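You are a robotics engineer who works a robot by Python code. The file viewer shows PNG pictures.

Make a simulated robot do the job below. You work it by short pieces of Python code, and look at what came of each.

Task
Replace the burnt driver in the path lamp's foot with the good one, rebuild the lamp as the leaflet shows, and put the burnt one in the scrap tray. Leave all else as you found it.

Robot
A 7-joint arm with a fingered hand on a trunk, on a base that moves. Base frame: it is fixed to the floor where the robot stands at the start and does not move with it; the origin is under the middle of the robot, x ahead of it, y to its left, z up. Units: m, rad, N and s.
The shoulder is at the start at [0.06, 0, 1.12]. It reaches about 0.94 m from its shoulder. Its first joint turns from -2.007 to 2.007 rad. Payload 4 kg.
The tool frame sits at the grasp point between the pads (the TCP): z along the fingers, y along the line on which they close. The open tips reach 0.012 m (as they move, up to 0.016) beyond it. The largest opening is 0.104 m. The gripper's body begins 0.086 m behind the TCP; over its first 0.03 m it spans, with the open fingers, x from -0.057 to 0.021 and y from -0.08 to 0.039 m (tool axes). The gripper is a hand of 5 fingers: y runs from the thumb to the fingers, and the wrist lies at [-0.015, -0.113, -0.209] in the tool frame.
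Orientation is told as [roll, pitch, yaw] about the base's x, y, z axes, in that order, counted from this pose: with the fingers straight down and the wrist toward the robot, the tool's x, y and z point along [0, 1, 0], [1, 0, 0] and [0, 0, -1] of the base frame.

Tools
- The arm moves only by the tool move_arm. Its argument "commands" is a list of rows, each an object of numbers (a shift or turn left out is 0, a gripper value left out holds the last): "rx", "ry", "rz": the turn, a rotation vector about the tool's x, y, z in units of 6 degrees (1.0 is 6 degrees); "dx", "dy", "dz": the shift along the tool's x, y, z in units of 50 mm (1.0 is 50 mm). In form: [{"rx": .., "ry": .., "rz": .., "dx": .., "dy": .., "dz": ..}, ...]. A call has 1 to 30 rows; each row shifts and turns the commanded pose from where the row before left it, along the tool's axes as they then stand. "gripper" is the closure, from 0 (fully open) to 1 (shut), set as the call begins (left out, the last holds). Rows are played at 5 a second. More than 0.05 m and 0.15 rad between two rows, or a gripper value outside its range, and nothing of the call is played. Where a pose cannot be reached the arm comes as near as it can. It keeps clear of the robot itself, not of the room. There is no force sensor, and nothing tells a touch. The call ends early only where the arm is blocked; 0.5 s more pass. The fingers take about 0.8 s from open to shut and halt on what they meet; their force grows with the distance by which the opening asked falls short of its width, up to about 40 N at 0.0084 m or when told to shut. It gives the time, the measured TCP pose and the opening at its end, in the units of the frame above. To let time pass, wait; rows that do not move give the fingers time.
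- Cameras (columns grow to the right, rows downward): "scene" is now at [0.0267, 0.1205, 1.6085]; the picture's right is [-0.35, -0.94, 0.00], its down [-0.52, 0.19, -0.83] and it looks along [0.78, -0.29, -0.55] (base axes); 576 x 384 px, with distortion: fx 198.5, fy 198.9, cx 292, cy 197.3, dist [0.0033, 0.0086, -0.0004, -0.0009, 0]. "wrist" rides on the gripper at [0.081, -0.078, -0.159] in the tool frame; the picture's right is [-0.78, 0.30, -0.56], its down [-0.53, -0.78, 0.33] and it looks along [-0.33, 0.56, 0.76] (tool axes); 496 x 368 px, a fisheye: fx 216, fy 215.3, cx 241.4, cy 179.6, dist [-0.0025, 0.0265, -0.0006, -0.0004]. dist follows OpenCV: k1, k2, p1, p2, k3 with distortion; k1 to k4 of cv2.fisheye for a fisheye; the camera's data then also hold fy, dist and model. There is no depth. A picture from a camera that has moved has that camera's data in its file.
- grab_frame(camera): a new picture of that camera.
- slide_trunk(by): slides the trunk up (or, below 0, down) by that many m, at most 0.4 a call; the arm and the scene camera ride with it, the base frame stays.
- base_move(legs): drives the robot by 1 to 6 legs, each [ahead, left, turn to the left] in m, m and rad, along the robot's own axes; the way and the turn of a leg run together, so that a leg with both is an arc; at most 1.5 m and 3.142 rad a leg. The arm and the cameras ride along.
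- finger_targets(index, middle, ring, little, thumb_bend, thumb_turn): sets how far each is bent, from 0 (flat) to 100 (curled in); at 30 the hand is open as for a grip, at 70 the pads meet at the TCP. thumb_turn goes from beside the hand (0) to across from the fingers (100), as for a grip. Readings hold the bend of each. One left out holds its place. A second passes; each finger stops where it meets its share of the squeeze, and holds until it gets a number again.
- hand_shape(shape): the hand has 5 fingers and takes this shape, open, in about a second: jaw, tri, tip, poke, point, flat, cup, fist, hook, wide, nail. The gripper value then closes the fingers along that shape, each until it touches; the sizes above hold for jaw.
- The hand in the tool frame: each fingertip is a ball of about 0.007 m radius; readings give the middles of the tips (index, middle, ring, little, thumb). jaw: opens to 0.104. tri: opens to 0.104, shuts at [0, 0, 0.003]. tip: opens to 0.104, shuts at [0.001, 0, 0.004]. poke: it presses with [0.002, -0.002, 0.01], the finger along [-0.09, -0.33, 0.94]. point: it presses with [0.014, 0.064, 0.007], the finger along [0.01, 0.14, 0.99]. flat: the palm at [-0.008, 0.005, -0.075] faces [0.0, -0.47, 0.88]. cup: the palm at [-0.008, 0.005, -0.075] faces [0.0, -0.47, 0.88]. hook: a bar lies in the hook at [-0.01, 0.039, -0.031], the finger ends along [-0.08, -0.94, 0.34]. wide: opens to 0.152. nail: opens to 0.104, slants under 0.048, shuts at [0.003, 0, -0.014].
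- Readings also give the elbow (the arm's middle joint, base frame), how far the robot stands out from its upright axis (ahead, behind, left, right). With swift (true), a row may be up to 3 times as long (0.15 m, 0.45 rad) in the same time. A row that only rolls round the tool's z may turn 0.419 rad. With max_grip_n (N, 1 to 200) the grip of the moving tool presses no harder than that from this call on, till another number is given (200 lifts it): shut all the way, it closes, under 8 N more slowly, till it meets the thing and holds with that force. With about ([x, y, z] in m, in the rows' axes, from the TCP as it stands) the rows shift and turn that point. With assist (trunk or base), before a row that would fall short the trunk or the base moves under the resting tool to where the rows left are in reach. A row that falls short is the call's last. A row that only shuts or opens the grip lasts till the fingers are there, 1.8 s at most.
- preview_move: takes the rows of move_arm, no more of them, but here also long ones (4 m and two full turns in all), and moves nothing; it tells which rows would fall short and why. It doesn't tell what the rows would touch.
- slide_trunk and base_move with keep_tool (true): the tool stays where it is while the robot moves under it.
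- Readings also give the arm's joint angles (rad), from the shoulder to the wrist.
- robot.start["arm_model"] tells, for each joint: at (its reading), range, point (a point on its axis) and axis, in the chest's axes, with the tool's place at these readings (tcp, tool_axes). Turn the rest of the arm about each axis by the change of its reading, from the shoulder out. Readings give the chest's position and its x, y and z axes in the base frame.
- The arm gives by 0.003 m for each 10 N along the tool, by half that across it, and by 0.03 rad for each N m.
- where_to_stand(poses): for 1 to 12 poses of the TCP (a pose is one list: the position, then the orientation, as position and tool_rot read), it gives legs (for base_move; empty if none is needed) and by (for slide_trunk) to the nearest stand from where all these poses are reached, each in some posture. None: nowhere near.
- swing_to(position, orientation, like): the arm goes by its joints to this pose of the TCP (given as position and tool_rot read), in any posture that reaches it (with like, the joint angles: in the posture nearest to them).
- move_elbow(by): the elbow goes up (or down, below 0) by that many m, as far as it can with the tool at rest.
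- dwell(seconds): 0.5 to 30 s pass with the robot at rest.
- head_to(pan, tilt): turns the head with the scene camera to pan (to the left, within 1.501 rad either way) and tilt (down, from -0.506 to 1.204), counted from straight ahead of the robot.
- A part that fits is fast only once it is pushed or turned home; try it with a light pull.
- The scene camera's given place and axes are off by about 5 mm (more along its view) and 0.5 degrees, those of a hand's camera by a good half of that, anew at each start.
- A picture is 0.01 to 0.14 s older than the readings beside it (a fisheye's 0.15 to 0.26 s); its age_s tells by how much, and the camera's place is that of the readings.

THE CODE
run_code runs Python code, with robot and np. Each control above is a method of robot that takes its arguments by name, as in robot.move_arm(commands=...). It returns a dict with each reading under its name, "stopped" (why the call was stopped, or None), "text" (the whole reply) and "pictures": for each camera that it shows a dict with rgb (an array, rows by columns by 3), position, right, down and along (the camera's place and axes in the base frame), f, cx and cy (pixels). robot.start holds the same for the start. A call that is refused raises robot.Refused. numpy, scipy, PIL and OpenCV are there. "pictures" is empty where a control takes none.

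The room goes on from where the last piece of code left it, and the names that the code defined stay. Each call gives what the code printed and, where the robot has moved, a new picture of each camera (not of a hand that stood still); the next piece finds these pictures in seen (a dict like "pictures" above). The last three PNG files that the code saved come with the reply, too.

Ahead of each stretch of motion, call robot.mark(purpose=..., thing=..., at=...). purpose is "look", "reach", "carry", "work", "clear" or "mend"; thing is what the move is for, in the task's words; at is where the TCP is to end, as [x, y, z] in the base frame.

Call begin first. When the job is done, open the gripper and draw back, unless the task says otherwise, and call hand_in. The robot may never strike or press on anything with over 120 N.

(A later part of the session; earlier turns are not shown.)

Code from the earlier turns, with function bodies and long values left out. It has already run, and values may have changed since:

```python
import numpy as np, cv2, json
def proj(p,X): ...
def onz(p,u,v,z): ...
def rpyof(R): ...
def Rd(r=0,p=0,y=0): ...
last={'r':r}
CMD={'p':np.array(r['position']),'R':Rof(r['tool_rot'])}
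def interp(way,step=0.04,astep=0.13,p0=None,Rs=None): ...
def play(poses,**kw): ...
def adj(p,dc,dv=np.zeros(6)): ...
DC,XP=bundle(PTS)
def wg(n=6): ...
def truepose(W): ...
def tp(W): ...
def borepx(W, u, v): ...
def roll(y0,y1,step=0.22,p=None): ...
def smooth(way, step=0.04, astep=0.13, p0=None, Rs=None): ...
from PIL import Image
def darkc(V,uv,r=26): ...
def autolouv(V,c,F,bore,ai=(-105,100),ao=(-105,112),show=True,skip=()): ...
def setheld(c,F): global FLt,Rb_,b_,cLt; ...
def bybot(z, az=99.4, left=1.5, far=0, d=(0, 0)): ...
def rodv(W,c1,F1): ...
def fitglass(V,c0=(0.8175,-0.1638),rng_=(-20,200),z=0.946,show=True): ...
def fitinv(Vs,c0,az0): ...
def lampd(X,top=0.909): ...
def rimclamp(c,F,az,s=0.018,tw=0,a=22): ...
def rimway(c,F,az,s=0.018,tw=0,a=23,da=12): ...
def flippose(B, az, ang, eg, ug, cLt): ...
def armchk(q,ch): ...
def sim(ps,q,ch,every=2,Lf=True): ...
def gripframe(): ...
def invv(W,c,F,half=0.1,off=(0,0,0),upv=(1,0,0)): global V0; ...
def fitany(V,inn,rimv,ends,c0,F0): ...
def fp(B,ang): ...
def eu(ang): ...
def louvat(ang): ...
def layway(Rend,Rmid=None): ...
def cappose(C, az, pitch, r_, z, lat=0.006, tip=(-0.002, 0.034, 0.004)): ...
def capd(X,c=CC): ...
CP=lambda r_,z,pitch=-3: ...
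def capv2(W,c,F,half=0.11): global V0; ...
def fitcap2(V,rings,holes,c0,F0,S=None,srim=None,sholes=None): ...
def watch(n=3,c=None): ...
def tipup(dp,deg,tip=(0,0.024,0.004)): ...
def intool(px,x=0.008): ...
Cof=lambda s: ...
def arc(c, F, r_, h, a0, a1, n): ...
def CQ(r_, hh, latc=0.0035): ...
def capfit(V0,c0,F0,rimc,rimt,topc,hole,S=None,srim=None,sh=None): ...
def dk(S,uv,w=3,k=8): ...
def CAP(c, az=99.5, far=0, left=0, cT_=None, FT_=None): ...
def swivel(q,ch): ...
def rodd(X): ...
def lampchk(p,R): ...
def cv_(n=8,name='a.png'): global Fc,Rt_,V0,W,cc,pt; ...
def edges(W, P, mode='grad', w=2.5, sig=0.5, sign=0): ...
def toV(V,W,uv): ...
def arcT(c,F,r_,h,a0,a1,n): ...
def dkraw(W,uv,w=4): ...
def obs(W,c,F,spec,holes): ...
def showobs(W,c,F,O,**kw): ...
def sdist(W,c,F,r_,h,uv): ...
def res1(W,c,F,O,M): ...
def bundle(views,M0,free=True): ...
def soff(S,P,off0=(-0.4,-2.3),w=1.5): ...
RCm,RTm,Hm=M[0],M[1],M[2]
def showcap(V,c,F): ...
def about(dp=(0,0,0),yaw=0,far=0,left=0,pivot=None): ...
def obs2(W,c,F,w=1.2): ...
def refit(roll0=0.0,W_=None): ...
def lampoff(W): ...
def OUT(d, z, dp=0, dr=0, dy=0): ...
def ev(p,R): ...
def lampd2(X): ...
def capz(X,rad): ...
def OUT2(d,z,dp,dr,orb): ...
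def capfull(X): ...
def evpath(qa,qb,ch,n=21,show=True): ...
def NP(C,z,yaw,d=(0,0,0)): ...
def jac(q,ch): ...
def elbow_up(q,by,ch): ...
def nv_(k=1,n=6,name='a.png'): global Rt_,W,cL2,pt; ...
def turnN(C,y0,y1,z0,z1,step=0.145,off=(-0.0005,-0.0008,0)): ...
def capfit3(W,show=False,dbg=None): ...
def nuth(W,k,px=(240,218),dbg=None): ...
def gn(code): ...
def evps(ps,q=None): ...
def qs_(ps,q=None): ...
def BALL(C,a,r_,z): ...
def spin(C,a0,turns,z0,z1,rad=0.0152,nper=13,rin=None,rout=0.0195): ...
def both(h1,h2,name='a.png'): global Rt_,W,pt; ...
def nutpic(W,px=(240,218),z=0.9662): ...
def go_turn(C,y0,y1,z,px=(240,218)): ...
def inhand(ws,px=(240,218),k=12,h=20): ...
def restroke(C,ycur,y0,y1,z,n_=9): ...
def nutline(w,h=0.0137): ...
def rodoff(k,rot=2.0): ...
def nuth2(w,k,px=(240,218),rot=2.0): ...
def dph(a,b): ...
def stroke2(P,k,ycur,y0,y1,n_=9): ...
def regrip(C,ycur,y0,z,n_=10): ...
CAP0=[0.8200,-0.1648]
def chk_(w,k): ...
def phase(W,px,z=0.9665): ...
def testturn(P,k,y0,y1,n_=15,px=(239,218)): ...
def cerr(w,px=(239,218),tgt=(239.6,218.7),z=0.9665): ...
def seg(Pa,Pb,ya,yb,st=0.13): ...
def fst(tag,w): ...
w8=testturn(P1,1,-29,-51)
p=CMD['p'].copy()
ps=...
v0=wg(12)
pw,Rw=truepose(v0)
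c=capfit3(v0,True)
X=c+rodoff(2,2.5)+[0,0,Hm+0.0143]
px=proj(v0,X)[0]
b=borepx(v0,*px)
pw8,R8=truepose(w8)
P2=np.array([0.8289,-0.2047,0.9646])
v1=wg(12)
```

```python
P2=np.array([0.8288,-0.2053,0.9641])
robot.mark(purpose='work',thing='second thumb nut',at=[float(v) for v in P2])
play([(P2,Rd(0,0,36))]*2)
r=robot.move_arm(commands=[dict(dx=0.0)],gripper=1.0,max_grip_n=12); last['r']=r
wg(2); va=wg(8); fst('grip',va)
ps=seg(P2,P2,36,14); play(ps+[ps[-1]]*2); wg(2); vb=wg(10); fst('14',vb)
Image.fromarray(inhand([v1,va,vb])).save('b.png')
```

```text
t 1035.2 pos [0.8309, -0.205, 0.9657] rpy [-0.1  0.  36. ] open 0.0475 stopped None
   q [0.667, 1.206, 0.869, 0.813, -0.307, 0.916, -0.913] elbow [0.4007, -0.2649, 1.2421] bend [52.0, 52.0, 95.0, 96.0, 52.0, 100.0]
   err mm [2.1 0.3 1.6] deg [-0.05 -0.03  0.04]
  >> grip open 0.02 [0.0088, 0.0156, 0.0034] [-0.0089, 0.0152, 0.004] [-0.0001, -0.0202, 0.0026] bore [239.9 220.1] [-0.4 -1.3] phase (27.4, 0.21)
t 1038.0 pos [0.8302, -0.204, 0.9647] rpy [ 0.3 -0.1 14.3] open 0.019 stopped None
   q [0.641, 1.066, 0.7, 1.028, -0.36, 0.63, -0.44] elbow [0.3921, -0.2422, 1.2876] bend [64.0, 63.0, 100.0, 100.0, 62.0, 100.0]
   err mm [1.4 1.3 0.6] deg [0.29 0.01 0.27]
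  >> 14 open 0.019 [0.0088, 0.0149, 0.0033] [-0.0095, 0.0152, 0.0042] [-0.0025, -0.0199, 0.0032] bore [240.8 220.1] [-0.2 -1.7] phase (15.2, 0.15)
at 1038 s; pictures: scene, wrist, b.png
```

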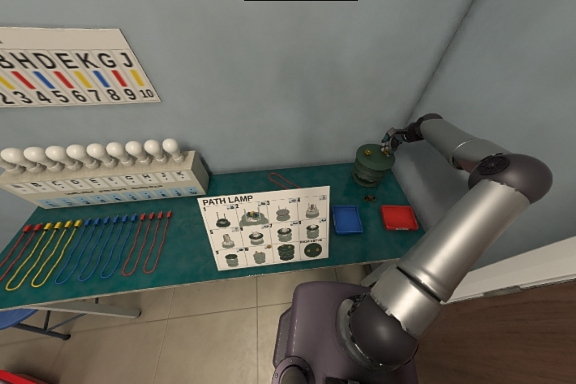

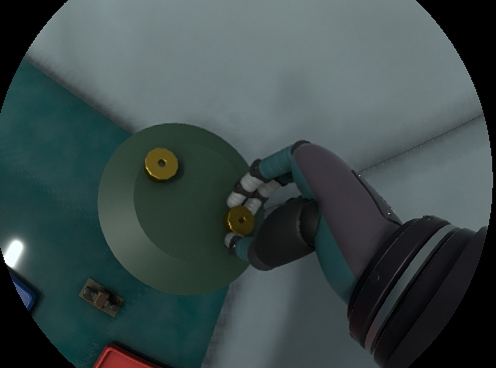

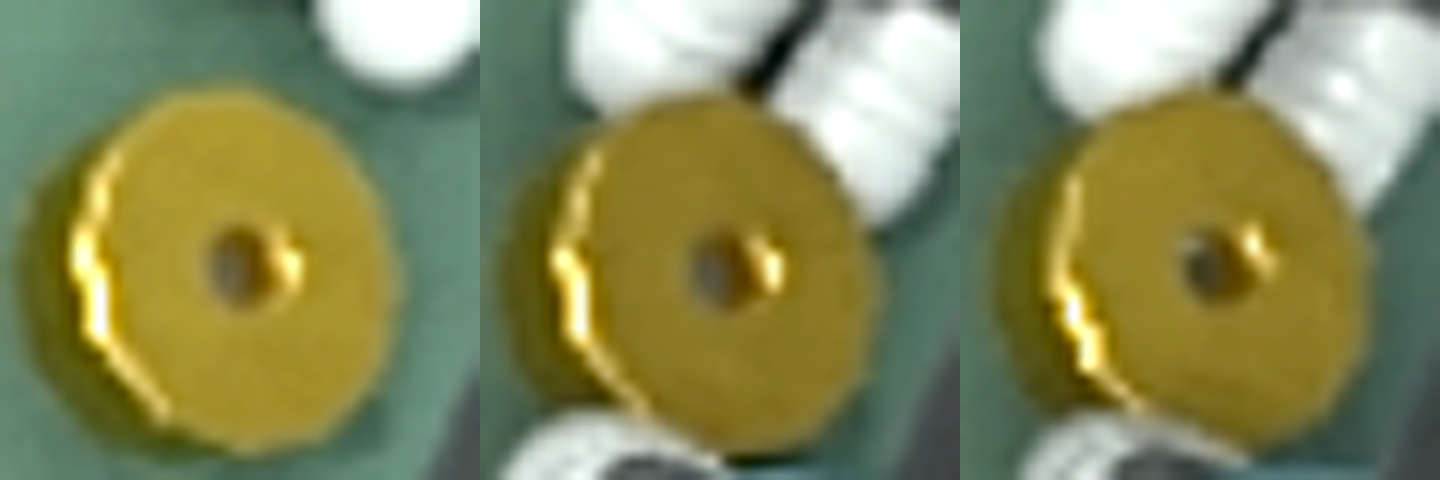

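```python
Pb=P2+[0,-0.0003,0]
ps=seg(P2,Pb,14,-8); play(ps+[ps[-1]]*2); wg(2); vc=wg(10); fst('-8',vc)
Image.fromarray(inhand([va,vb,vc])).save('b.png')
Image.fromarray(np.hstack([nutpic(va,(240,220)),nutpic(vb,(241,220)),nutpic(vc,(241,220))])).save('a.png')
```

```text
t 1039.2 pos [0.8308, -0.2062, 0.9644] rpy [ 0.1  0.1 -7.9] open 0.0201 stopped None
   q [0.44, 0.934, 0.353, 1.136, -0.382, 0.478, 0.106] elbow [0.3995, -0.1782, 1.3291] bend [64.0, 64.0, 100.0, 100.0, 61.0, 100.0]
   err mm [ 2.  -0.6  0.3] deg [0.06 0.05 0.09]
  >> -8 open 0.0201 [0.0091, 0.0142, 0.0032] [-0.0089, 0.0143, 0.0037] [0.0011, -0.0197, 0.0035] bore [240.8 219.5] [-0.3 -1.3] phase (13.8, 0.09)
at 1039 s; pictures: scene, wrist, b.png, a.png
```

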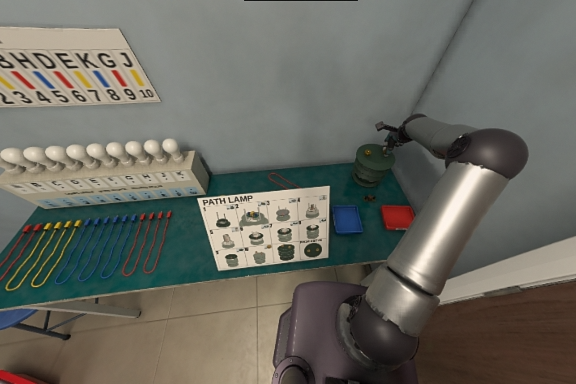

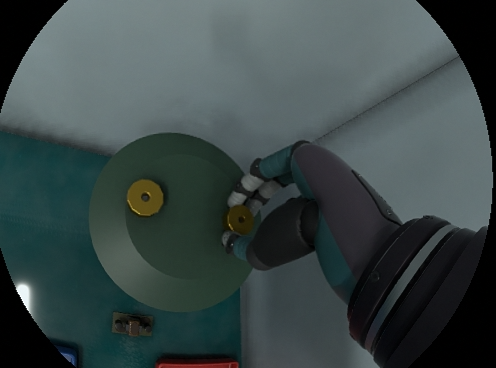

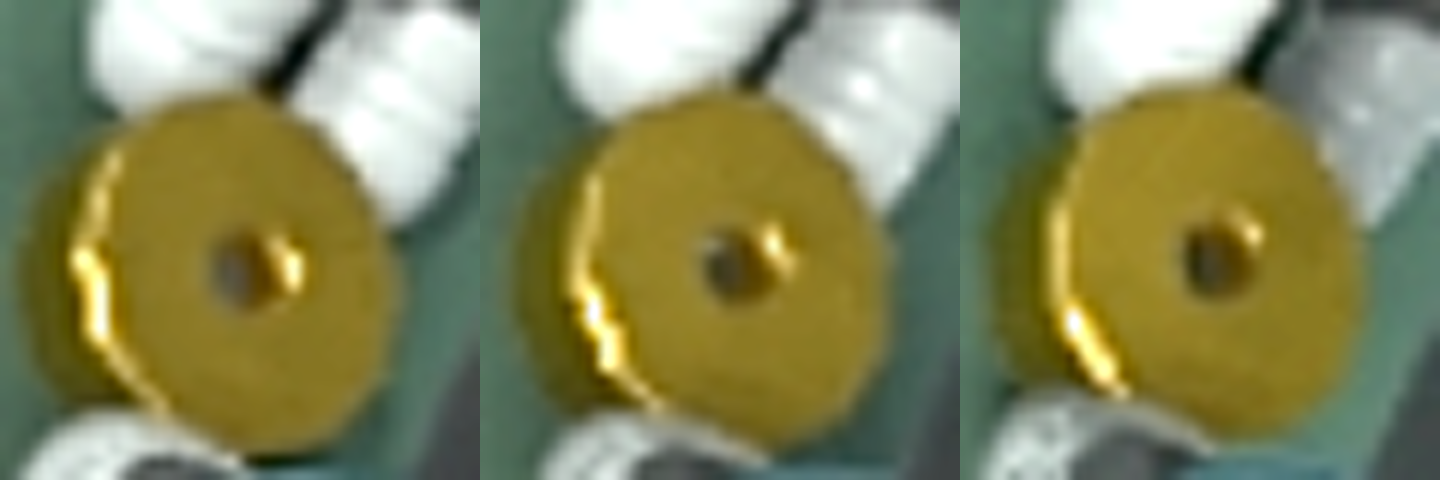

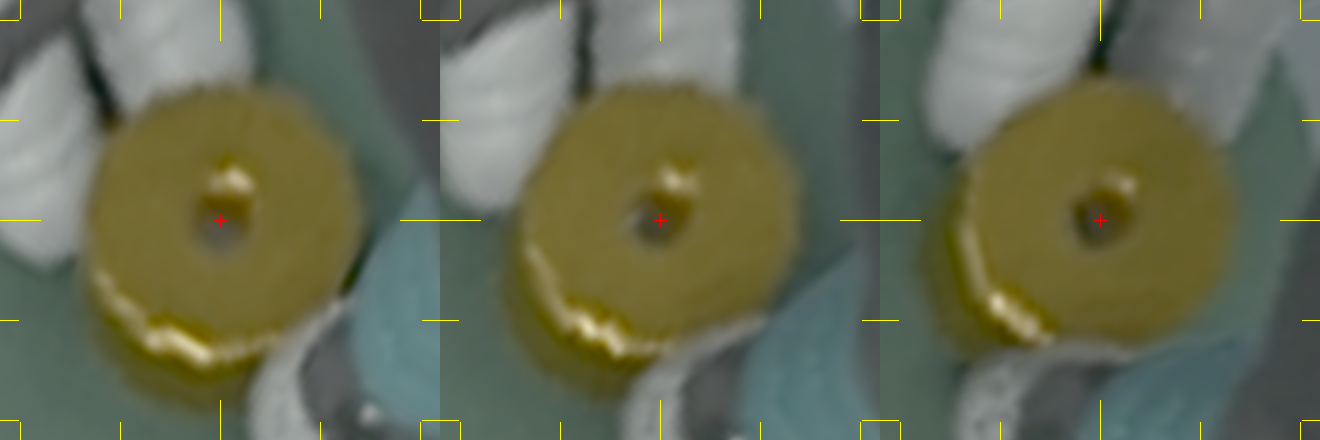

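```python
vs=[vc]; y=-8
for i in range(2):
    ps=seg(Pb,Pb,y,y-12); y-=12; play(ps+[ps[-1]]*2); wg(2); v=wg(14); fst(str(y),v); vs.append(v)
Image.fromarray(inhand(vs)).save('b.png')
Image.fromarray(np.hstack([nutpic(v,(241,220)) for v in vs])).save('a.png')
```

```text
t 1040.6 pos [0.8307, -0.2062, 0.9644] rpy [ -0.3   0.1 -19.5] open 0.0202 stopped None
   q [0.288, 0.904, 0.141, 1.152, -0.398, 0.473, 0.403] elbow [0.4113, -0.1364, 1.3358] bend [64.0, 64.0, 100.0, 100.0, 62.0, 100.0]
   err mm [ 1.9 -0.6  0.3] deg [-0.25  0.15  0.46]
  >> -20 open 0.0202 [0.0091, 0.0142, 0.0032] [-0.0089, 0.0143, 0.0037] [-0.0004, -0.0194, 0.0034] bore [240.9 219.5] [-0.6 -1.4] phase (28.4, 0.13)
t 1041.5 pos [0.8308, -0.2067, 0.9649] rpy [  0.3  -0.1 -31.7] open 0.0193 stopped None
   q [0.15, 0.904, -0.042, 1.141, -0.401, 0.518, 0.682] elbow [0.4161, -0.1001, 1.3361] bend [64.0, 64.0, 100.0, 100.0, 62.0, 100.0]
   err mm [ 2.  -1.1  0.8] deg [ 0.23 -0.28  0.26]
  >> -32 open 0.0193 [0.0094, 0.0155, 0.0039] [-0.0077, 0.0154, 0.0041] [-0.0016, -0.0194, 0.003] bore [239.9 219.5] [-0.7 -0.2] phase (18.3, 0.24)
at 1041 s; pictures: scene, wrist, b.png, a.png
```

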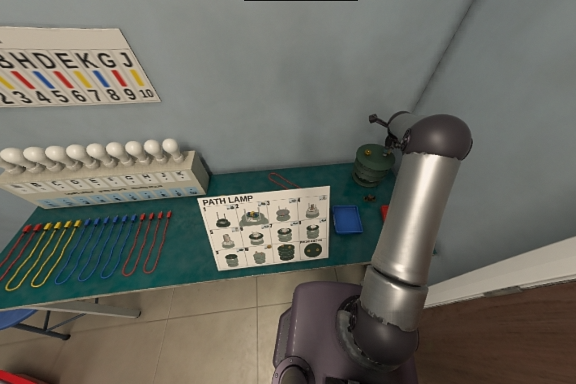

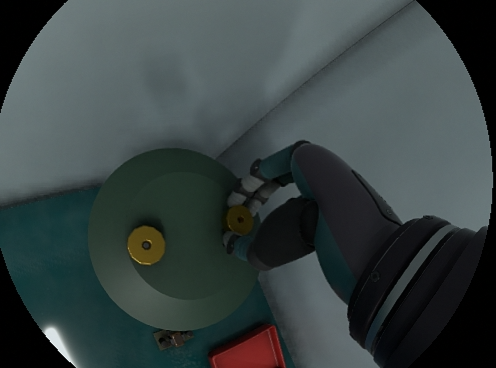

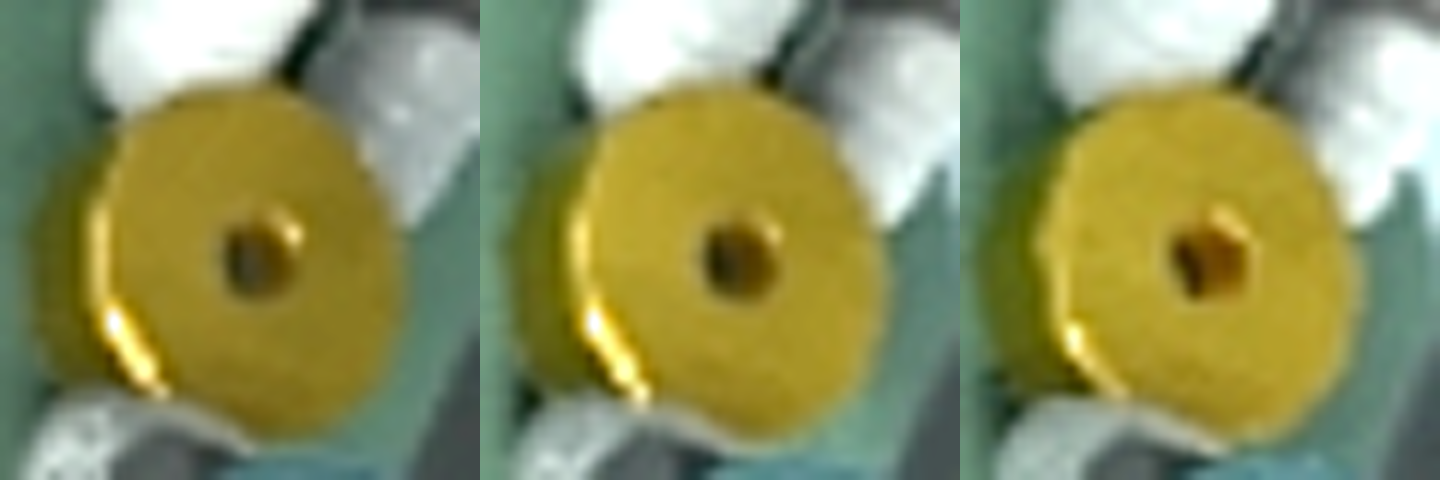

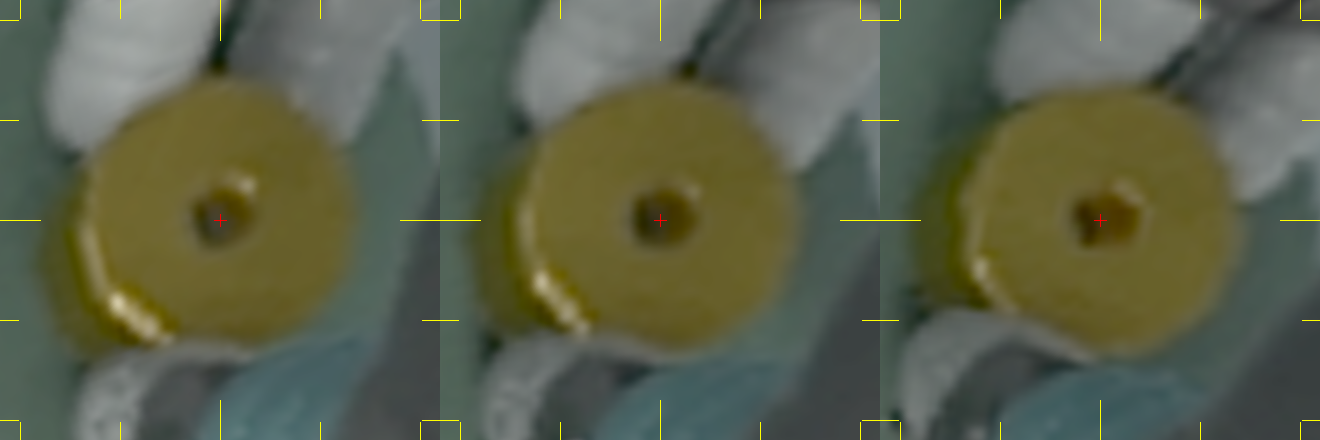

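```python
Pc=Pb+[-0.0004,0,-0.0001]
ps=seg(Pb,Pc,-32,-52,0.18); play(ps+[ps[-1]]*2); wg(2); v2=wg(14); fst('-52',v2)
ps=seg(Pc,Pc,-52,-64); play(ps+[ps[-1]]*2); wg(2); v3=wg(14); fst('-64',v3); chk_(v3,2)
Image.fromarray(inhand([vs[-1],v2,v3])).save('b.png')
```

```text
t 1042.4 pos [0.8306, -0.2049, 0.965] rpy [  0.5   0.  -51.5] open 0.0199 stopped None
   q [-0.009, 0.965, -0.248, 1.049, -0.384, 0.707, 1.056] elbow [0.4339, -0.0557, 1.3187] bend [64.0, 64.0, 100.0, 100.0, 62.0, 100.0]
   err mm [2.2 0.7 1. ] deg [ 0.28 -0.36  0.49]
  >> -52 open 0.0199 [0.0094, 0.0155, 0.0039] [-0.0081, 0.0154, 0.003] [-0.0016, -0.0202, 0.0033] bore [240.4 220. ] [-1.3 -0.2] phase (5.0, 0.17)
t 1043.3 pos [0.8305, -0.205, 0.965] rpy [  0.2   0.1 -63.6] open 0.0198 stopped None
   q [-0.047, 1.025, -0.298, 0.942, -0.38, 0.885, 1.243] elbow [0.4452, -0.045, 1.2985] bend [64.0, 64.0, 100.0, 100.0, 62.0, 100.0]
   err mm [2.1 0.6 1. ] deg [ 0.18 -0.1   0.4 ]
  >> -64 open 0.0198 [0.0094, 0.0155, 0.0039] [-0.0081, 0.0154, 0.003] [-0.0006, -0.0203, 0.0026] bore [240.5 219.9] [-1.3 -0.1] phase (22.9, 0.18)
   height (np.float64(14.3), array([-0.8,  0.3])) cap [ 0.8216 -0.1638  0.9381] rod - TCP mm [-0.3  0.7] TCP over cap 11.9
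at 1043 s; pictures: scene, wrist, b.png
```

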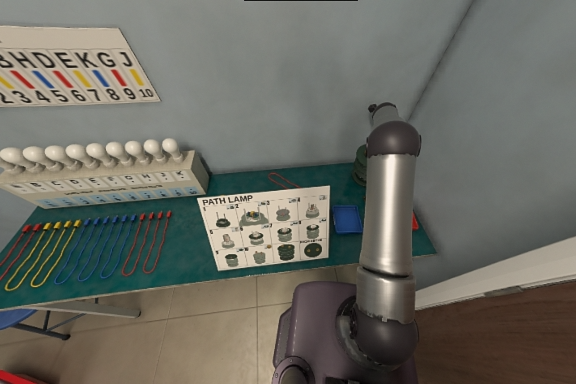

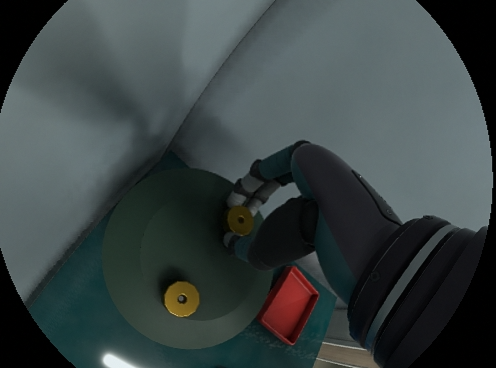

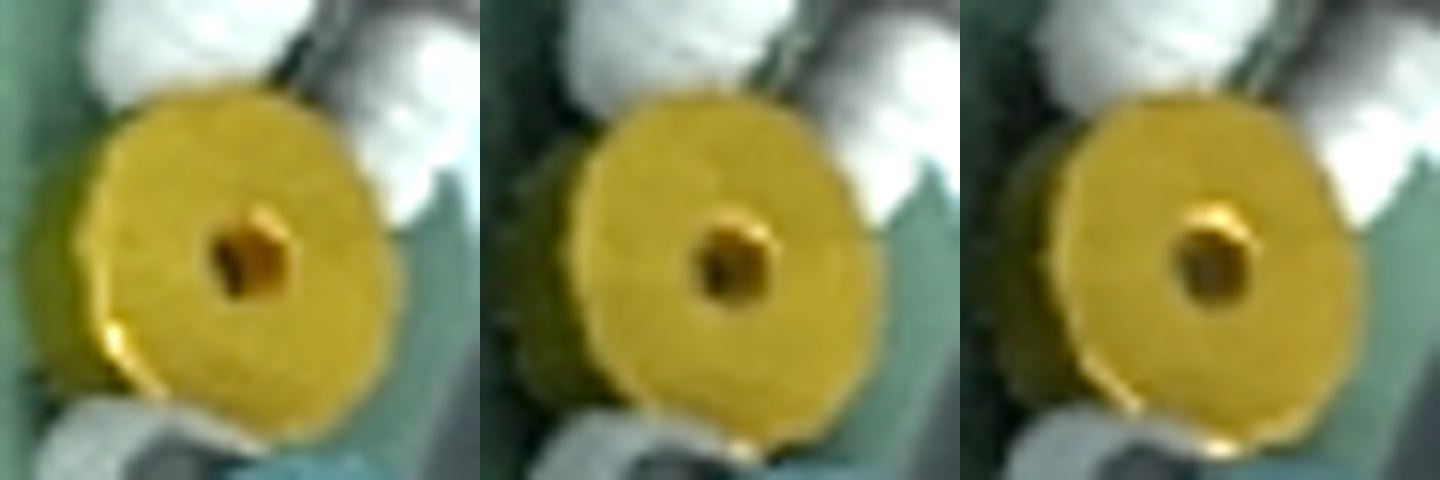

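```python
PA2=np.array([0.8286,-0.2058,0.9640]); PB2=np.array([0.8279,-0.2056,0.9640])
def dph2(a,b): return (b-a+21)%30-21
def stroke3(PA,PB,ycur=-64,y0=36,y1=-64,n_=12,k=2):
    p=CMD['p'].copy()
    play([(p,Rd(0,0,ycur))]*2+seg(p,PA,ycur,y0,0.14)+[(PA,Rd(0,0,y0))],gripper=0.55)
    wg(2); o=wg(6); e=cerr(o); 
    if np.linalg.norm(e[0])>0.0016:
        print('recentre',e); PA=PA+0.7*e[0]; play([(PA,Rd(0,0,y0))]*2)
    r=robot.move_arm(commands=[dict(dx=0.0)],gripper=1.0,max_grip_n=n_); last['r']=r
    wg(2); a=wg(6); fst('grip',a)
    ps=seg(PA,PB,y0,y1+12,0.14); play(ps+[ps[-1]]*2); wg(2); b=wg(12); fst('b',b)
    ps=seg(PB,PB,y1+12,y1); play(ps+[ps[-1]]*2); wg(2); c=wg(12); fst('c',c); chk_(c,k)
    d=dph2(phase(b,(239,218))[0],phase(c,(239,218))[0]); print('>>> open',e,phase(o,(239,218)),'last 12 gave %.1f'%d)
    Image.fromarray(inhand([a,b,c])).save('b.png'); return d,o,a,b,c
robot.mark(purpose='work',thing='second thumb nut',at=[float(v) for v in PB2])
d,o,a,b,c=stroke3(PA2,PB2)
```

```text
t 1048.5 pos [0.8304, -0.2049, 0.9645] rpy [ 0.4  0.  36. ] open 0.0477 stopped None
   q [0.675, 1.223, 0.904, 0.803, -0.347, 0.927, -0.897] elbow [0.4008, -0.2654, 1.2383] bend [52.0, 52.0, 95.0, 96.0, 51.0, 100.0]
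   err mm [1.8 0.9 0.5] deg [ 0.32  0.24 -0.02]
  >> grip open 0.0204 [0.0091, 0.0155, 0.0041] [-0.0092, 0.0156, 0.0034] [0.0001, -0.0178, 0.0031] bore [239.8 218.5] [0.4 0.1] phase (22.3, 0.15)
t 1053.4 pos [0.8273, -0.2099, 0.9632] rpy [ -0.2  -0.3 -52.1] open 0.0148 stopped None
   q [-0.014, 0.963, -0.255, 1.058, -0.394, 0.712, 1.072] elbow [0.4312, -0.0555, 1.3158] bend [63.0, 67.0, 100.0, 100.0, 64.0, 100.0]
   err mm [-0.6 -4.3 -0.8] deg [-0.33 -0.04 -0.08]
  >> b open 0.0148 [0.0091, 0.0155, 0.0041] [-0.009, 0.012, 0.0032] [-0.007, -0.0135, 0.0006] bore [235.7 218. ] [2.2 3.4] phase (18.0, 0.2)
t 1054.4 pos [0.8267, -0.2108, 0.9632] rpy [ -0.5  -0.5 -64.2] open 0.012 stopped None
   q [-0.061, 1.028, -0.328, 0.953, -0.372, 0.883, 1.251] elbow [0.446, -0.0414, 1.3007] bend [63.0, 71.0, 100.0, 100.0, 64.0, 100.0]
   err mm [-1.2 -5.2 -0.8] deg [-0.69  0.24 -0.23]
  >> c open 0.012 [0.0093, 0.0151, 0.0042] [-0.0092, 0.0072, 0.0014] [-0.0083, -0.0104, 0.001] bore [233.4 217.5] [4.5 4.6] phase (16.5, 0.22)
   height (np.float64(13.6), array([-0.6,  0.2])) cap [ 0.8234 -0.1642  0.9389] rod - TCP mm [5.5 5.4] TCP over cap 11.2
>>> open (array([0.0002, 0.0007, 0.    ]), array([239.4, 217.9])) (20.4, 0.18) last 12 gave -1.5
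at 1054 s; pictures: scene, wrist, b.png
```

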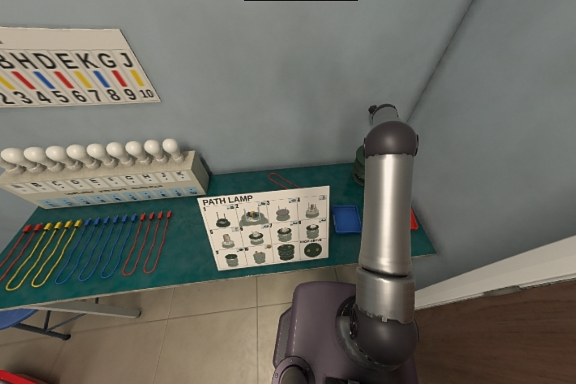

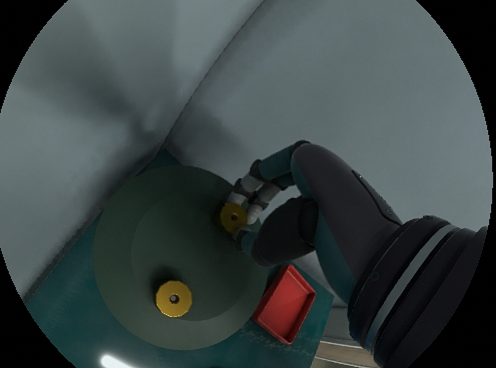

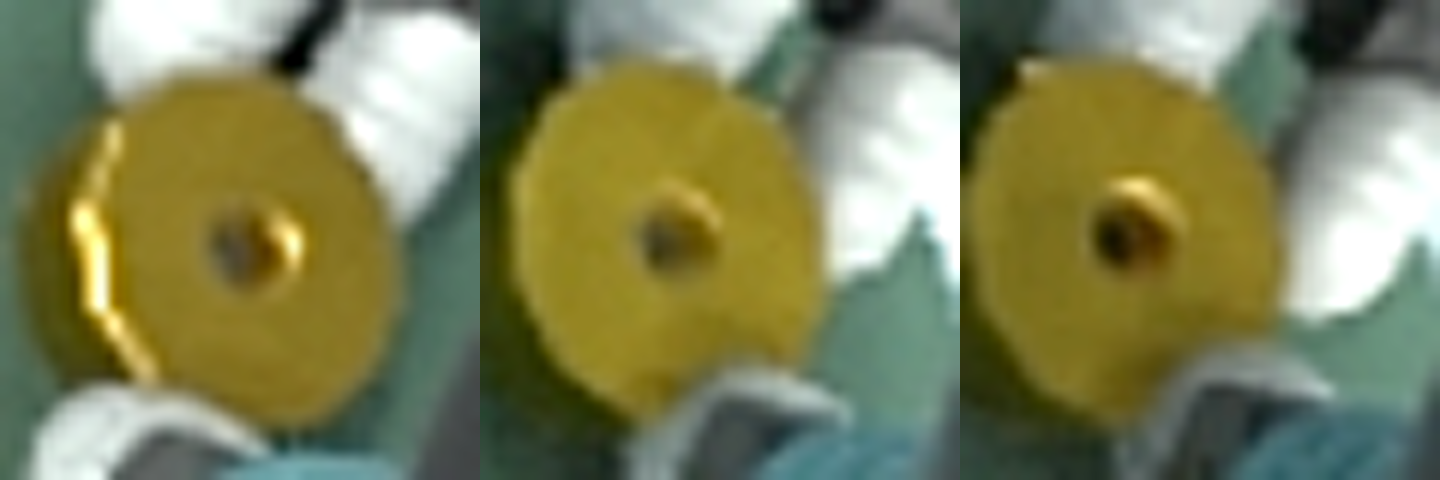

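```python
p=CMD['p'].copy()
play([(p,Rd(0,0,-64))]*2+seg(p,p,-64,-36,0.13)+[(p,Rd(0,0,-36))]*2,gripper=0.55) if False else play([(p,Rd(0,0,-64))]*3,gripper=0.55)
wg(2); v4=wg(14); print(cerr(v4)); chk_(v4,2); print(phase(v4,(239,218))); tp(v4); nutline(v4,0.0140)
px1=proj(v4,capfit3(v4)+rodoff(1,2.5)+[0,0,Hm+0.014])[0]; print(px1,phase(v4,px1),phase(v3,proj(v3,capfit3(v3)+rodoff(1,2.5)+[0,0,Hm+0.014])[0]))
Image.fromarray(np.hstack([nutpic(v4),nutpic(v4,px1)])).save('a.png')
```

```text
t 1056.7 pos [0.8294, -0.2056, 0.9647] rpy [ -0.3  -0.1 -64. ] open 0.0473 stopped None
   q [-0.061, 1.026, -0.321, 0.948, -0.367, 0.885, 1.246] elbow [0.4431, -0.0425, 1.3032] bend [52.0, 52.0, 95.0, 96.0, 52.0, 100.0]
   err mm [1.5 0.  0.7] deg [-0.23  0.21  0.  ]
(array([ 0.0009, -0.0013,  0.    ]), array([240., 217.]))
   height (np.float64(13.9), array([-0.5,  0.2])) cap [ 0.8217 -0.1641  0.9387] rod - TCP mm [ 1.7 -0.5] TCP over cap 11.6
(15.6, 0.15)
true [ 0.8285 -0.2047  0.9636] [ -0.23   0.   -64.12] minus cmd [ 0.6  0.9 -0.4]
nuts [ 0.8132 -0.1226  0.966 ] [ 0.8293 -0.2053  0.966 ] line 101.0 apart 0.0843 mid - cap [-0.5  0.1]
[183.07388429 296.25158041] (5.7, 0.19) (5.3, 0.17)
at 1057 s; pictures: scene, wrist, a.png
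```

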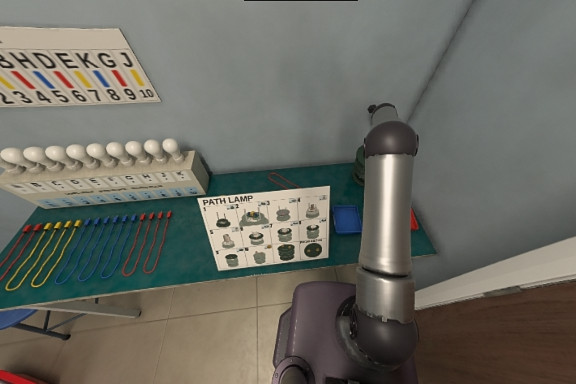

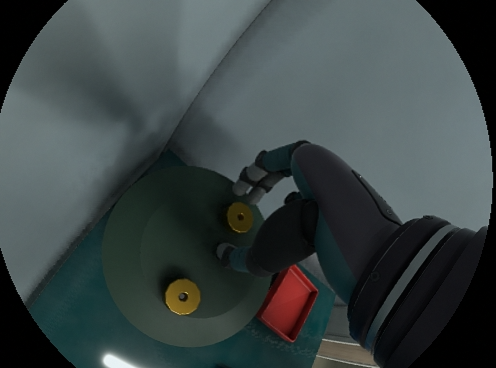

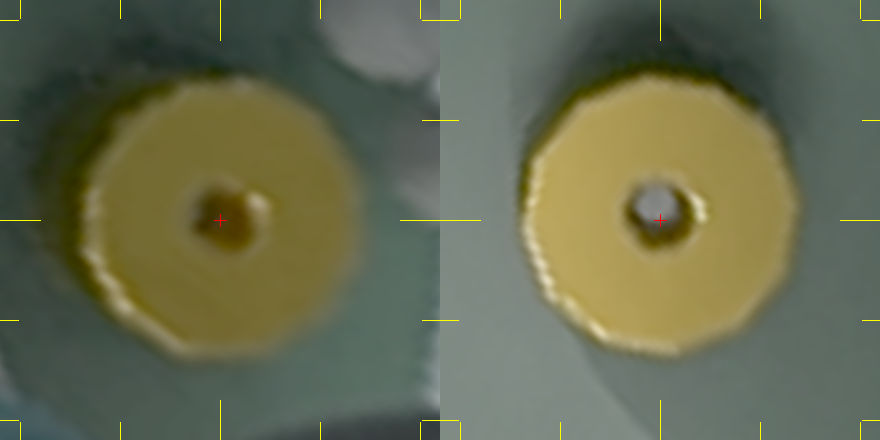

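```python
p=CMD['p'].copy(); Pt=np.array([0.8284,-0.2060,0.9642])
robot.mark(purpose='work',thing='second thumb nut',at=[float(v) for v in Pt])
play(seg(p,Pt,-64,-20,0.14)+[(Pt,Rd(0,0,-20))]*2,gripper=0.55)
wg(2); v5=wg(12); e=cerr(v5); print(e,phase(v5,(239,218))); chk_(v5,2)
```

```text
t 1058.6 pos [0.8299, -0.206, 0.9651] rpy [ -0.1  -0.2 -19.9] open 0.0473 stopped None
   q [0.29, 0.897, 0.14, 1.162, -0.401, 0.468, 0.414] elbow [0.4078, -0.1382, 1.3362] bend [52.0, 52.0, 95.0, 96.0, 52.0, 100.0]
   err mm [1.5 0.  0.9] deg [-0.17 -0.12  0.06]
(array([0.0011, 0.0014, 0.    ]), array([238.3, 217.3])) (14.9, 0.11)
   height (np.float64(13.3), array([0., 0.])) cap [ 0.8212 -0.1643  0.938 ] rod - TCP mm [1.1 1.1] TCP over cap 12.6
at 1059 s; pictures: scene, wrist
```

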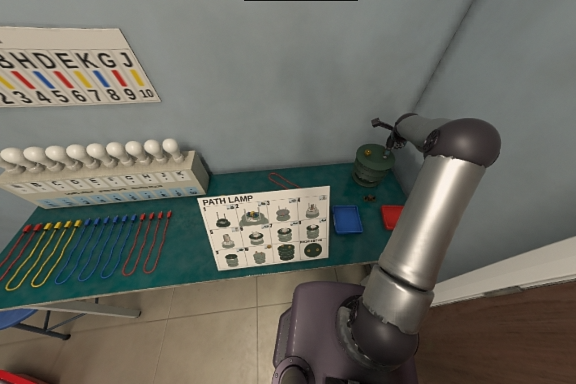

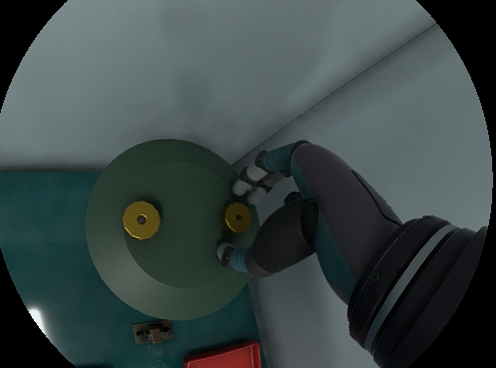

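```python
def proof(P,y0,k,n_=15,st=14,nst=2):
    play([(P,Rd(0,0,y0))]*2)
    r=robot.move_arm(commands=[dict(dx=0.0)],gripper=1.0,max_grip_n=n_); last['r']=r
    wg(2); ws=[wg(12)]; fst('grip',ws[0]); y=y0
    for i in range(nst):
        ps=seg(P,P,y,y-st); y-=st; play(ps+[ps[-1]]*2); wg(2); ws.append(wg(12)); fst(str(y),ws[-1])
    Image.fromarray(inhand(ws)).save('b.png'); return ws
Pt=Pt+[0.0012,0.0016,-0.0002]
vv=proof(Pt,-20,2)
```

```text
t 1059.3 pos [0.8313, -0.2043, 0.9651] rpy [ -0.1  -0.1 -19.9] open 0.0473 stopped None
   q [0.284, 0.901, 0.138, 1.157, -0.401, 0.471, 0.419] elbow [0.4102, -0.1365, 1.3366] bend [52.0, 52.0, 95.0, 96.0, 52.0, 100.0]
   err mm [1.7 0.1 1.1] deg [-0.13 -0.01  0.06]
  >> grip open 0.0204 [0.0092, 0.0155, 0.0038] [-0.0087, 0.0172, 0.0043] [0.0005, -0.0197, 0.003] bore [241.3 219.1] [ 0.  -1.7] phase (18.3, 0.12)
t 1062.3 pos [0.8296, -0.203, 0.9632] rpy [  0.2  -0.1 -33.7] open 0.0192 stopped None
   q [0.127, 0.908, -0.068, 1.14, -0.405, 0.532, 0.731] elbow [0.4183, -0.0951, 1.3345] bend [64.0, 62.0, 100.0, 100.0, 62.0, 100.0]
   err mm [ 0.   1.4 -0.8] deg [ 0.11 -0.14  0.31]
  >> -34 open 0.0192 [0.0092, 0.0156, 0.0042] [-0.0087, 0.0172, 0.0043] [-0.0036, -0.0182, 0.0031] bore [241.8 218.8] [-0.3 -2.4] phase (11.6, 0.12)
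t 1064.6 pos [0.8313, -0.2042, 0.9649] rpy [  0.2  -0.1 -47.7] open 0.0191 stopped None
   q [0.012, 0.949, -0.215, 1.073, -0.394, 0.665, 0.995] elbow [0.4268, -0.065, 1.3248] bend [65.0, 62.0, 100.0, 100.0, 62.0, 100.0]
   err mm [1.7 0.2 0.9] deg [ 0.07 -0.17  0.33]
  >> -48 open 0.0191 [0.0099, 0.0142, 0.0025] [-0.0087, 0.0172, 0.0043] [-0.0034, -0.0182, 0.0027] bore [242.8 218.9] [-1.3 -3.2] phase (7.6, 0.19)
at 1065 s; pictures: scene, wrist, b.png
```

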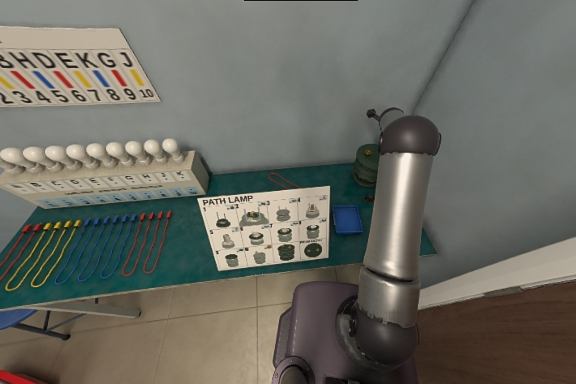

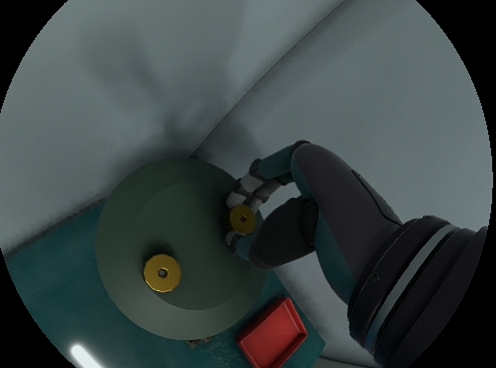

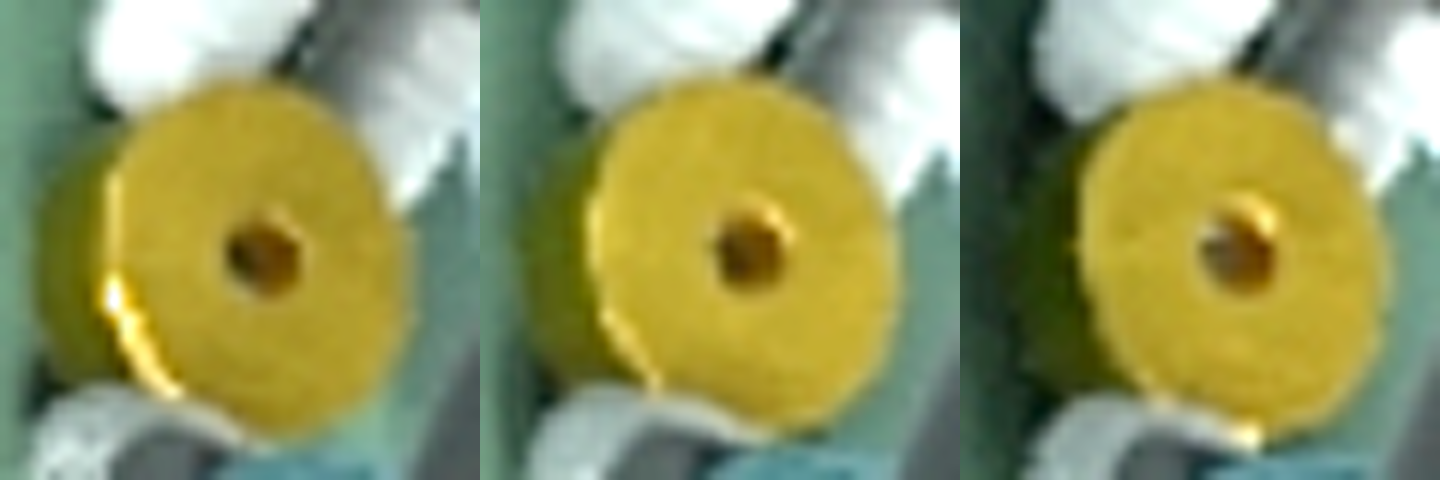

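```python
for v in [v5]+vv:
    c=capfit3(v); px1=proj(v,c+rodoff(1,2.5)+[0,0,Hm+0.014])[0]; print(c.round(4),phase(v,px1),phase(v,(241,219))); nutline(v,0.0140)
Image.fromarray(np.hstack([nutpic(v,(241,219)) for v in [v5]+vv])).save('a.png')
```

```text
[ 0.8212 -0.1643  0.938 ] (5.4, 0.18) (14.9, 0.11)
nuts [ 0.813  -0.1229  0.9653] [ 0.8294 -0.2052  0.9653] line 101.3 apart 0.0839 mid - cap [-0.   0.2]
[ 0.8211 -0.1634  0.9382] (5.5, 0.16) (18.3, 0.12)
nuts [ 0.8129 -0.1218  0.9656] [ 0.8287 -0.2047  0.9656] line 100.8 apart 0.0843 mid - cap [-0.3  0.2]
[ 0.8216 -0.1648  0.9382] (5.7, 0.21) (11.6, 0.12)
nuts [ 0.8131 -0.1233  0.9655] [ 0.8292 -0.2059  0.9655] line 101.0 apart 0.0841 mid - cap [-0.4  0.2]
[ 0.8235 -0.1635  0.9387] (4.4, 0.17) (7.6, 0.19)
nuts [ 0.8159 -0.1218  0.966 ] [ 0.8301 -0.2049  0.966 ] line 99.7 apart 0.0843 mid - cap [-0.5  0.1]
at 1065 s; pictures: a.png
```

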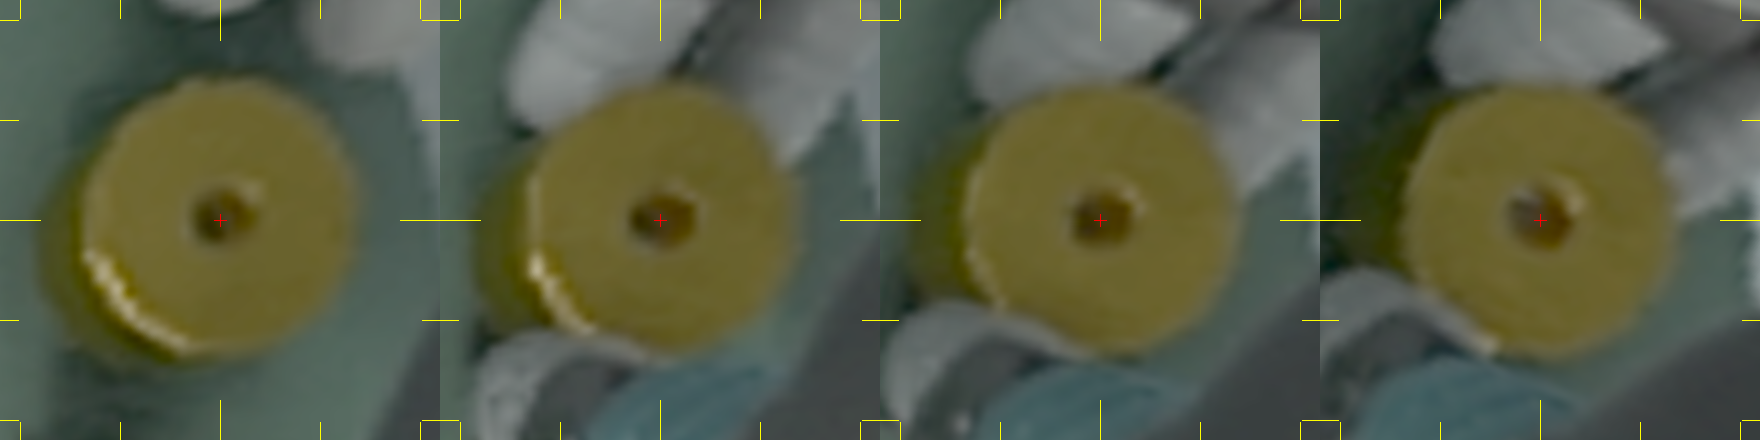

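```python
p=CMD['p'].copy(); play([(p,CMD['R'])]*3,gripper=0.55)
wg(2); v6=wg(14); print(cerr(v6,(241,219))); chk_(v6,2); print(phase(v6,(241,219))); nutline(v6,0.0140)
px1=proj(v6,capfit3(v6)+rodoff(1,2.5)+[0,0,Hm+0.014])[0]; print(phase(v6,px1))
Image.fromarray(np.hstack([nutpic(v5),nutpic(v6,(241,219)),nutpic(v6,px1)])).save('a.png')
```

```text
t 1066.2 pos [0.8289, -0.2037, 0.9646] rpy [  0.2   0.1 -48. ] open 0.0465 stopped None
   q [0.01, 0.951, -0.218, 1.072, -0.394, 0.672, 1.0] elbow [0.4288, -0.0636, 1.3208] bend [52.0, 52.0, 95.0, 96.0, 52.0, 100.0]
   err mm [-0.7  0.7  0.6] deg [ 0.2  -0.13  0.04]
(array([-0.0002, -0.0018,  0.    ]), array([241.3, 218.3]))
   height (np.float64(14.0), array([-0.4,  0. ])) cap [ 0.8208 -0.1626  0.9397] rod - TCP mm [ 0.1 -0.9] TCP over cap 11.6
(9.9, 0.21)
nuts [ 0.8123 -0.1212  0.967 ] [ 0.8286 -0.204   0.967 ] line 101.1 apart 0.0844 mid - cap [-0.4 -0. ]
(5.4, 0.17)
at 1066 s; pictures: scene, wrist, a.png
```

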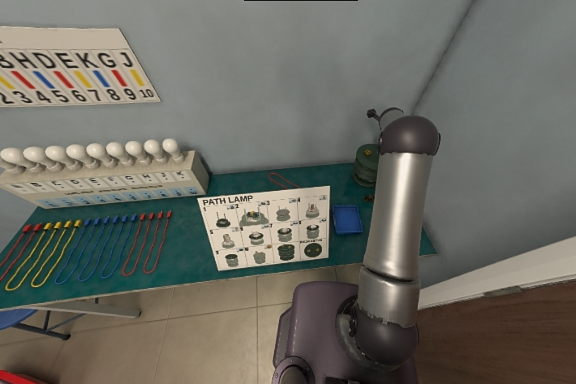

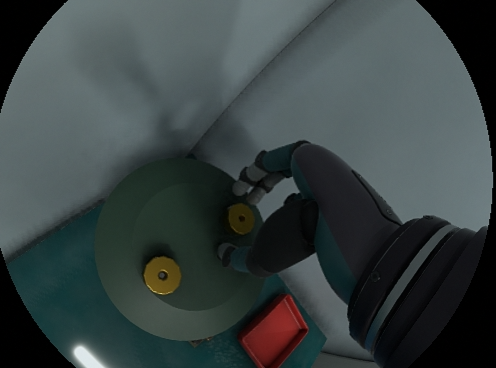

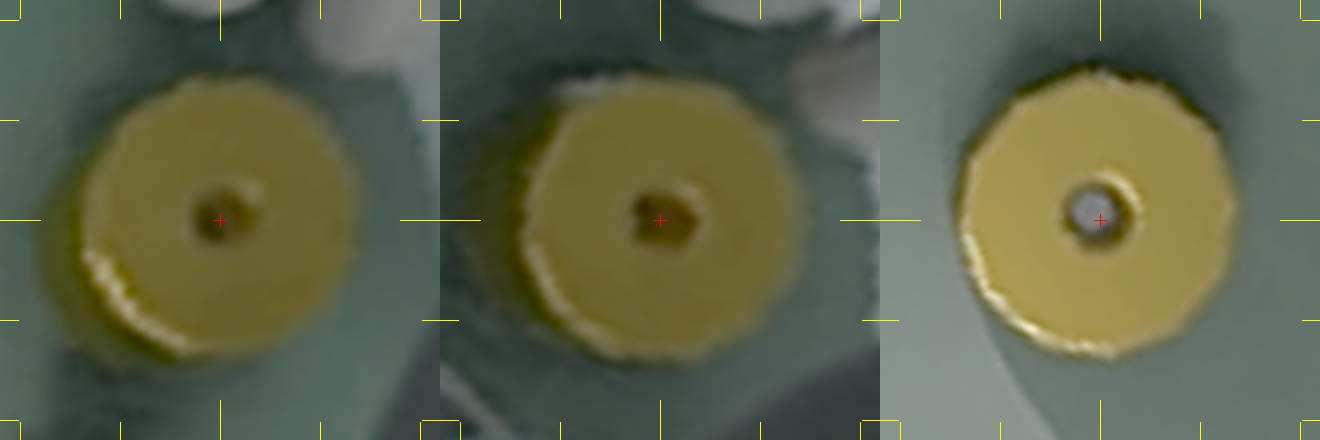

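```python
import traceback
sv=list(CAP0)
names=[n for n in ['W0','WA','WB','Wa','Wb','Wc','Wd','We','Wf','Wg','Wh','Wi','Wj','Wk','Wl','Wm','Wn','Wo','Wp','Wq','Wr','Ws','Wv','W2a'] if n in globals()]
CAP0[:]=[0.8165,-0.1642]
ims=[]
for n in names:
    W=globals()[n]
    try:
        if not isinstance(W,dict) or 'rgb' not in W: continue
        if 'raw' not in W: W=adj(W,DC); W['raw']=globals()[n]
        out=[n,np.round(W['position'],3)]
        c=capfit3(W)
        for k in (1,2):
            px=proj(W,c+rodoff(k,0)+[0,0,Hm+0.014])[0]
            try: out+= [k,np.round(px),phase(W,px),nuth2(W,k,px,0)[0]]
            except Exception as e: out+=[k,'x']
        print(*out)
    except Exception as e: print(n,'err',repr(e)[:80])
CAP0[:]=sv
```

```text
W0 [ 0.241 -0.17   1.206] 1 [241.  33.] (23.0, 0.22) -0.0 2 [266.  51.] (4.1, 0.17) -0.1
WA [ 0.76  -0.141  1.194] 1 [230. 137.] (22.2, 0.36) 34.6 2 [270. 194.] (27.5, 0.71) 25.5
WB [ 0.624 -0.116  1.218] 1 [191. 141.] (10.8, 0.1) 15.1 2 [239. 168.] (3.2, 0.25) 15.2
Wa [ 0.783 -0.014  1.127] 1 [238. 220.] (8.6, 0.15) 14.5 2 [296. 205.] (16.7, 0.37) 27.8
Wb [ 0.783 -0.014  1.128] 1 [238. 220.] (9.2, 0.16) 14.4 2 [296. 205.] (21.6, 2.11) 25.9
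code30:8: RuntimeWarning: invalid value encountered in scalar divide
  w=np.clip(np.median(g[ring])*0.9-g,0,None)*m; u,v=(w*uu).sum()/w.sum(),(w*vv).sum()/w.sum()
numpy/_core/fromnumeric.py:3860: RuntimeWarning: Mean of empty slice.
  return _methods._mean(a, axis=axis, dtype=dtype,
numpy/_core/_methods.py:144: RuntimeWarning: invalid value encountered in scalar divide
  ret = ret.dtype.type(ret / rcount)
Wc [ 0.732 -0.042  1.127] 1 [238. 220.] (7.2, 0.19) 14.2 2 [300. 243.] (0.0, 0.0) nan
Wd [ 0.732 -0.042  1.134] 1 [232. 222.] (15.5, 0.21) 19.5 2 [294. 245.] (18.4, 0.08) 19.7
We [ 0.819 -0.012  1.123] 1 [238. 220.] (10.1, 0.13) 15.4 2 [287. 182.] (12.5, 0.31) 15.1
Wf [ 0.819 -0.012  1.122] 1 [240. 218.] (7.2, 0.15) 14.6 2 [289. 181.] (13.7, 0.4) 16.1
Wg [ 0.698 -0.143  1.121] 1 [240. 218.] (17.9, 0.11) 13.8 2 [269. 302.] (9.5, 0.13) 15.3
Wh [ 0.698 -0.143  1.121] 1 [239. 218.] (19.9, 0.15) 15.0 2 [269. 302.] (9.0, 0.18) 14.5
Wi [ 0.821 -0.011  1.12 ] 1 [241. 219.] (23.8, 0.17) 15.1 2 [289. 181.] (13.4, 0.02) 17.8
Wj [ 0.702 -0.153  1.124] 1 [240. 218.] (19.3, 0.13) 14.8 2 [264. 306.] (9.2, 0.16) 14.3
Wk [ 0.711 -0.115  1.056] 1 [249. 159.] (10.8, 0.93) 10.1 2 [325. 236.] (17.4, 0.79) 3.4
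Wl [ 0.699 -0.151  1.139] 1 [232. 221.] (0.0, 0.18) 19.1 2 [254. 303.] (11.5, 0.16) 14.4
Wm [ 0.7   -0.151  1.122] 1 [242. 218.] (13.8, 0.1) 15.1 2 [266. 306.] (9.2, 0.17) 14.6
Wn [ 0.701 -0.151  1.122] 1 [240. 219.] (9.4, 0.19) 15.3 2 [264. 307.] (8.8, 0.15) 14.4
Wo [ 0.701 -0.153  1.125] 1 [239. 218.] (12.2, 0.16) 15.9 2 [263. 305.] (6.9, 0.15) 13.8
Wp [ 0.701 -0.152  1.126] 1 [237. 217.] (24.7, 0.1) 16.3 2 [261. 304.] (9.2, 0.19) 13.8
Wr [ 0.687 -0.137  1.167] 1 [226. 223.] (5.8, 0.91) 7.7 2 [254. 291.] (7.2, 0.11) 13.8
Wv [ 0.866 -0.102  1.14 ] 1 [174. 296.] (0.7, 1.13) -2.9 2 [229. 223.] (8.6, 0.19) 14.2
W2a [ 0.864 -0.103  1.124] 1 [180. 299.] (10.2, 0.85) 11.9 2 [238. 220.] (9.6, 0.2) 14.0
at 1066 s; pictures: none, as the robot has not moved
```

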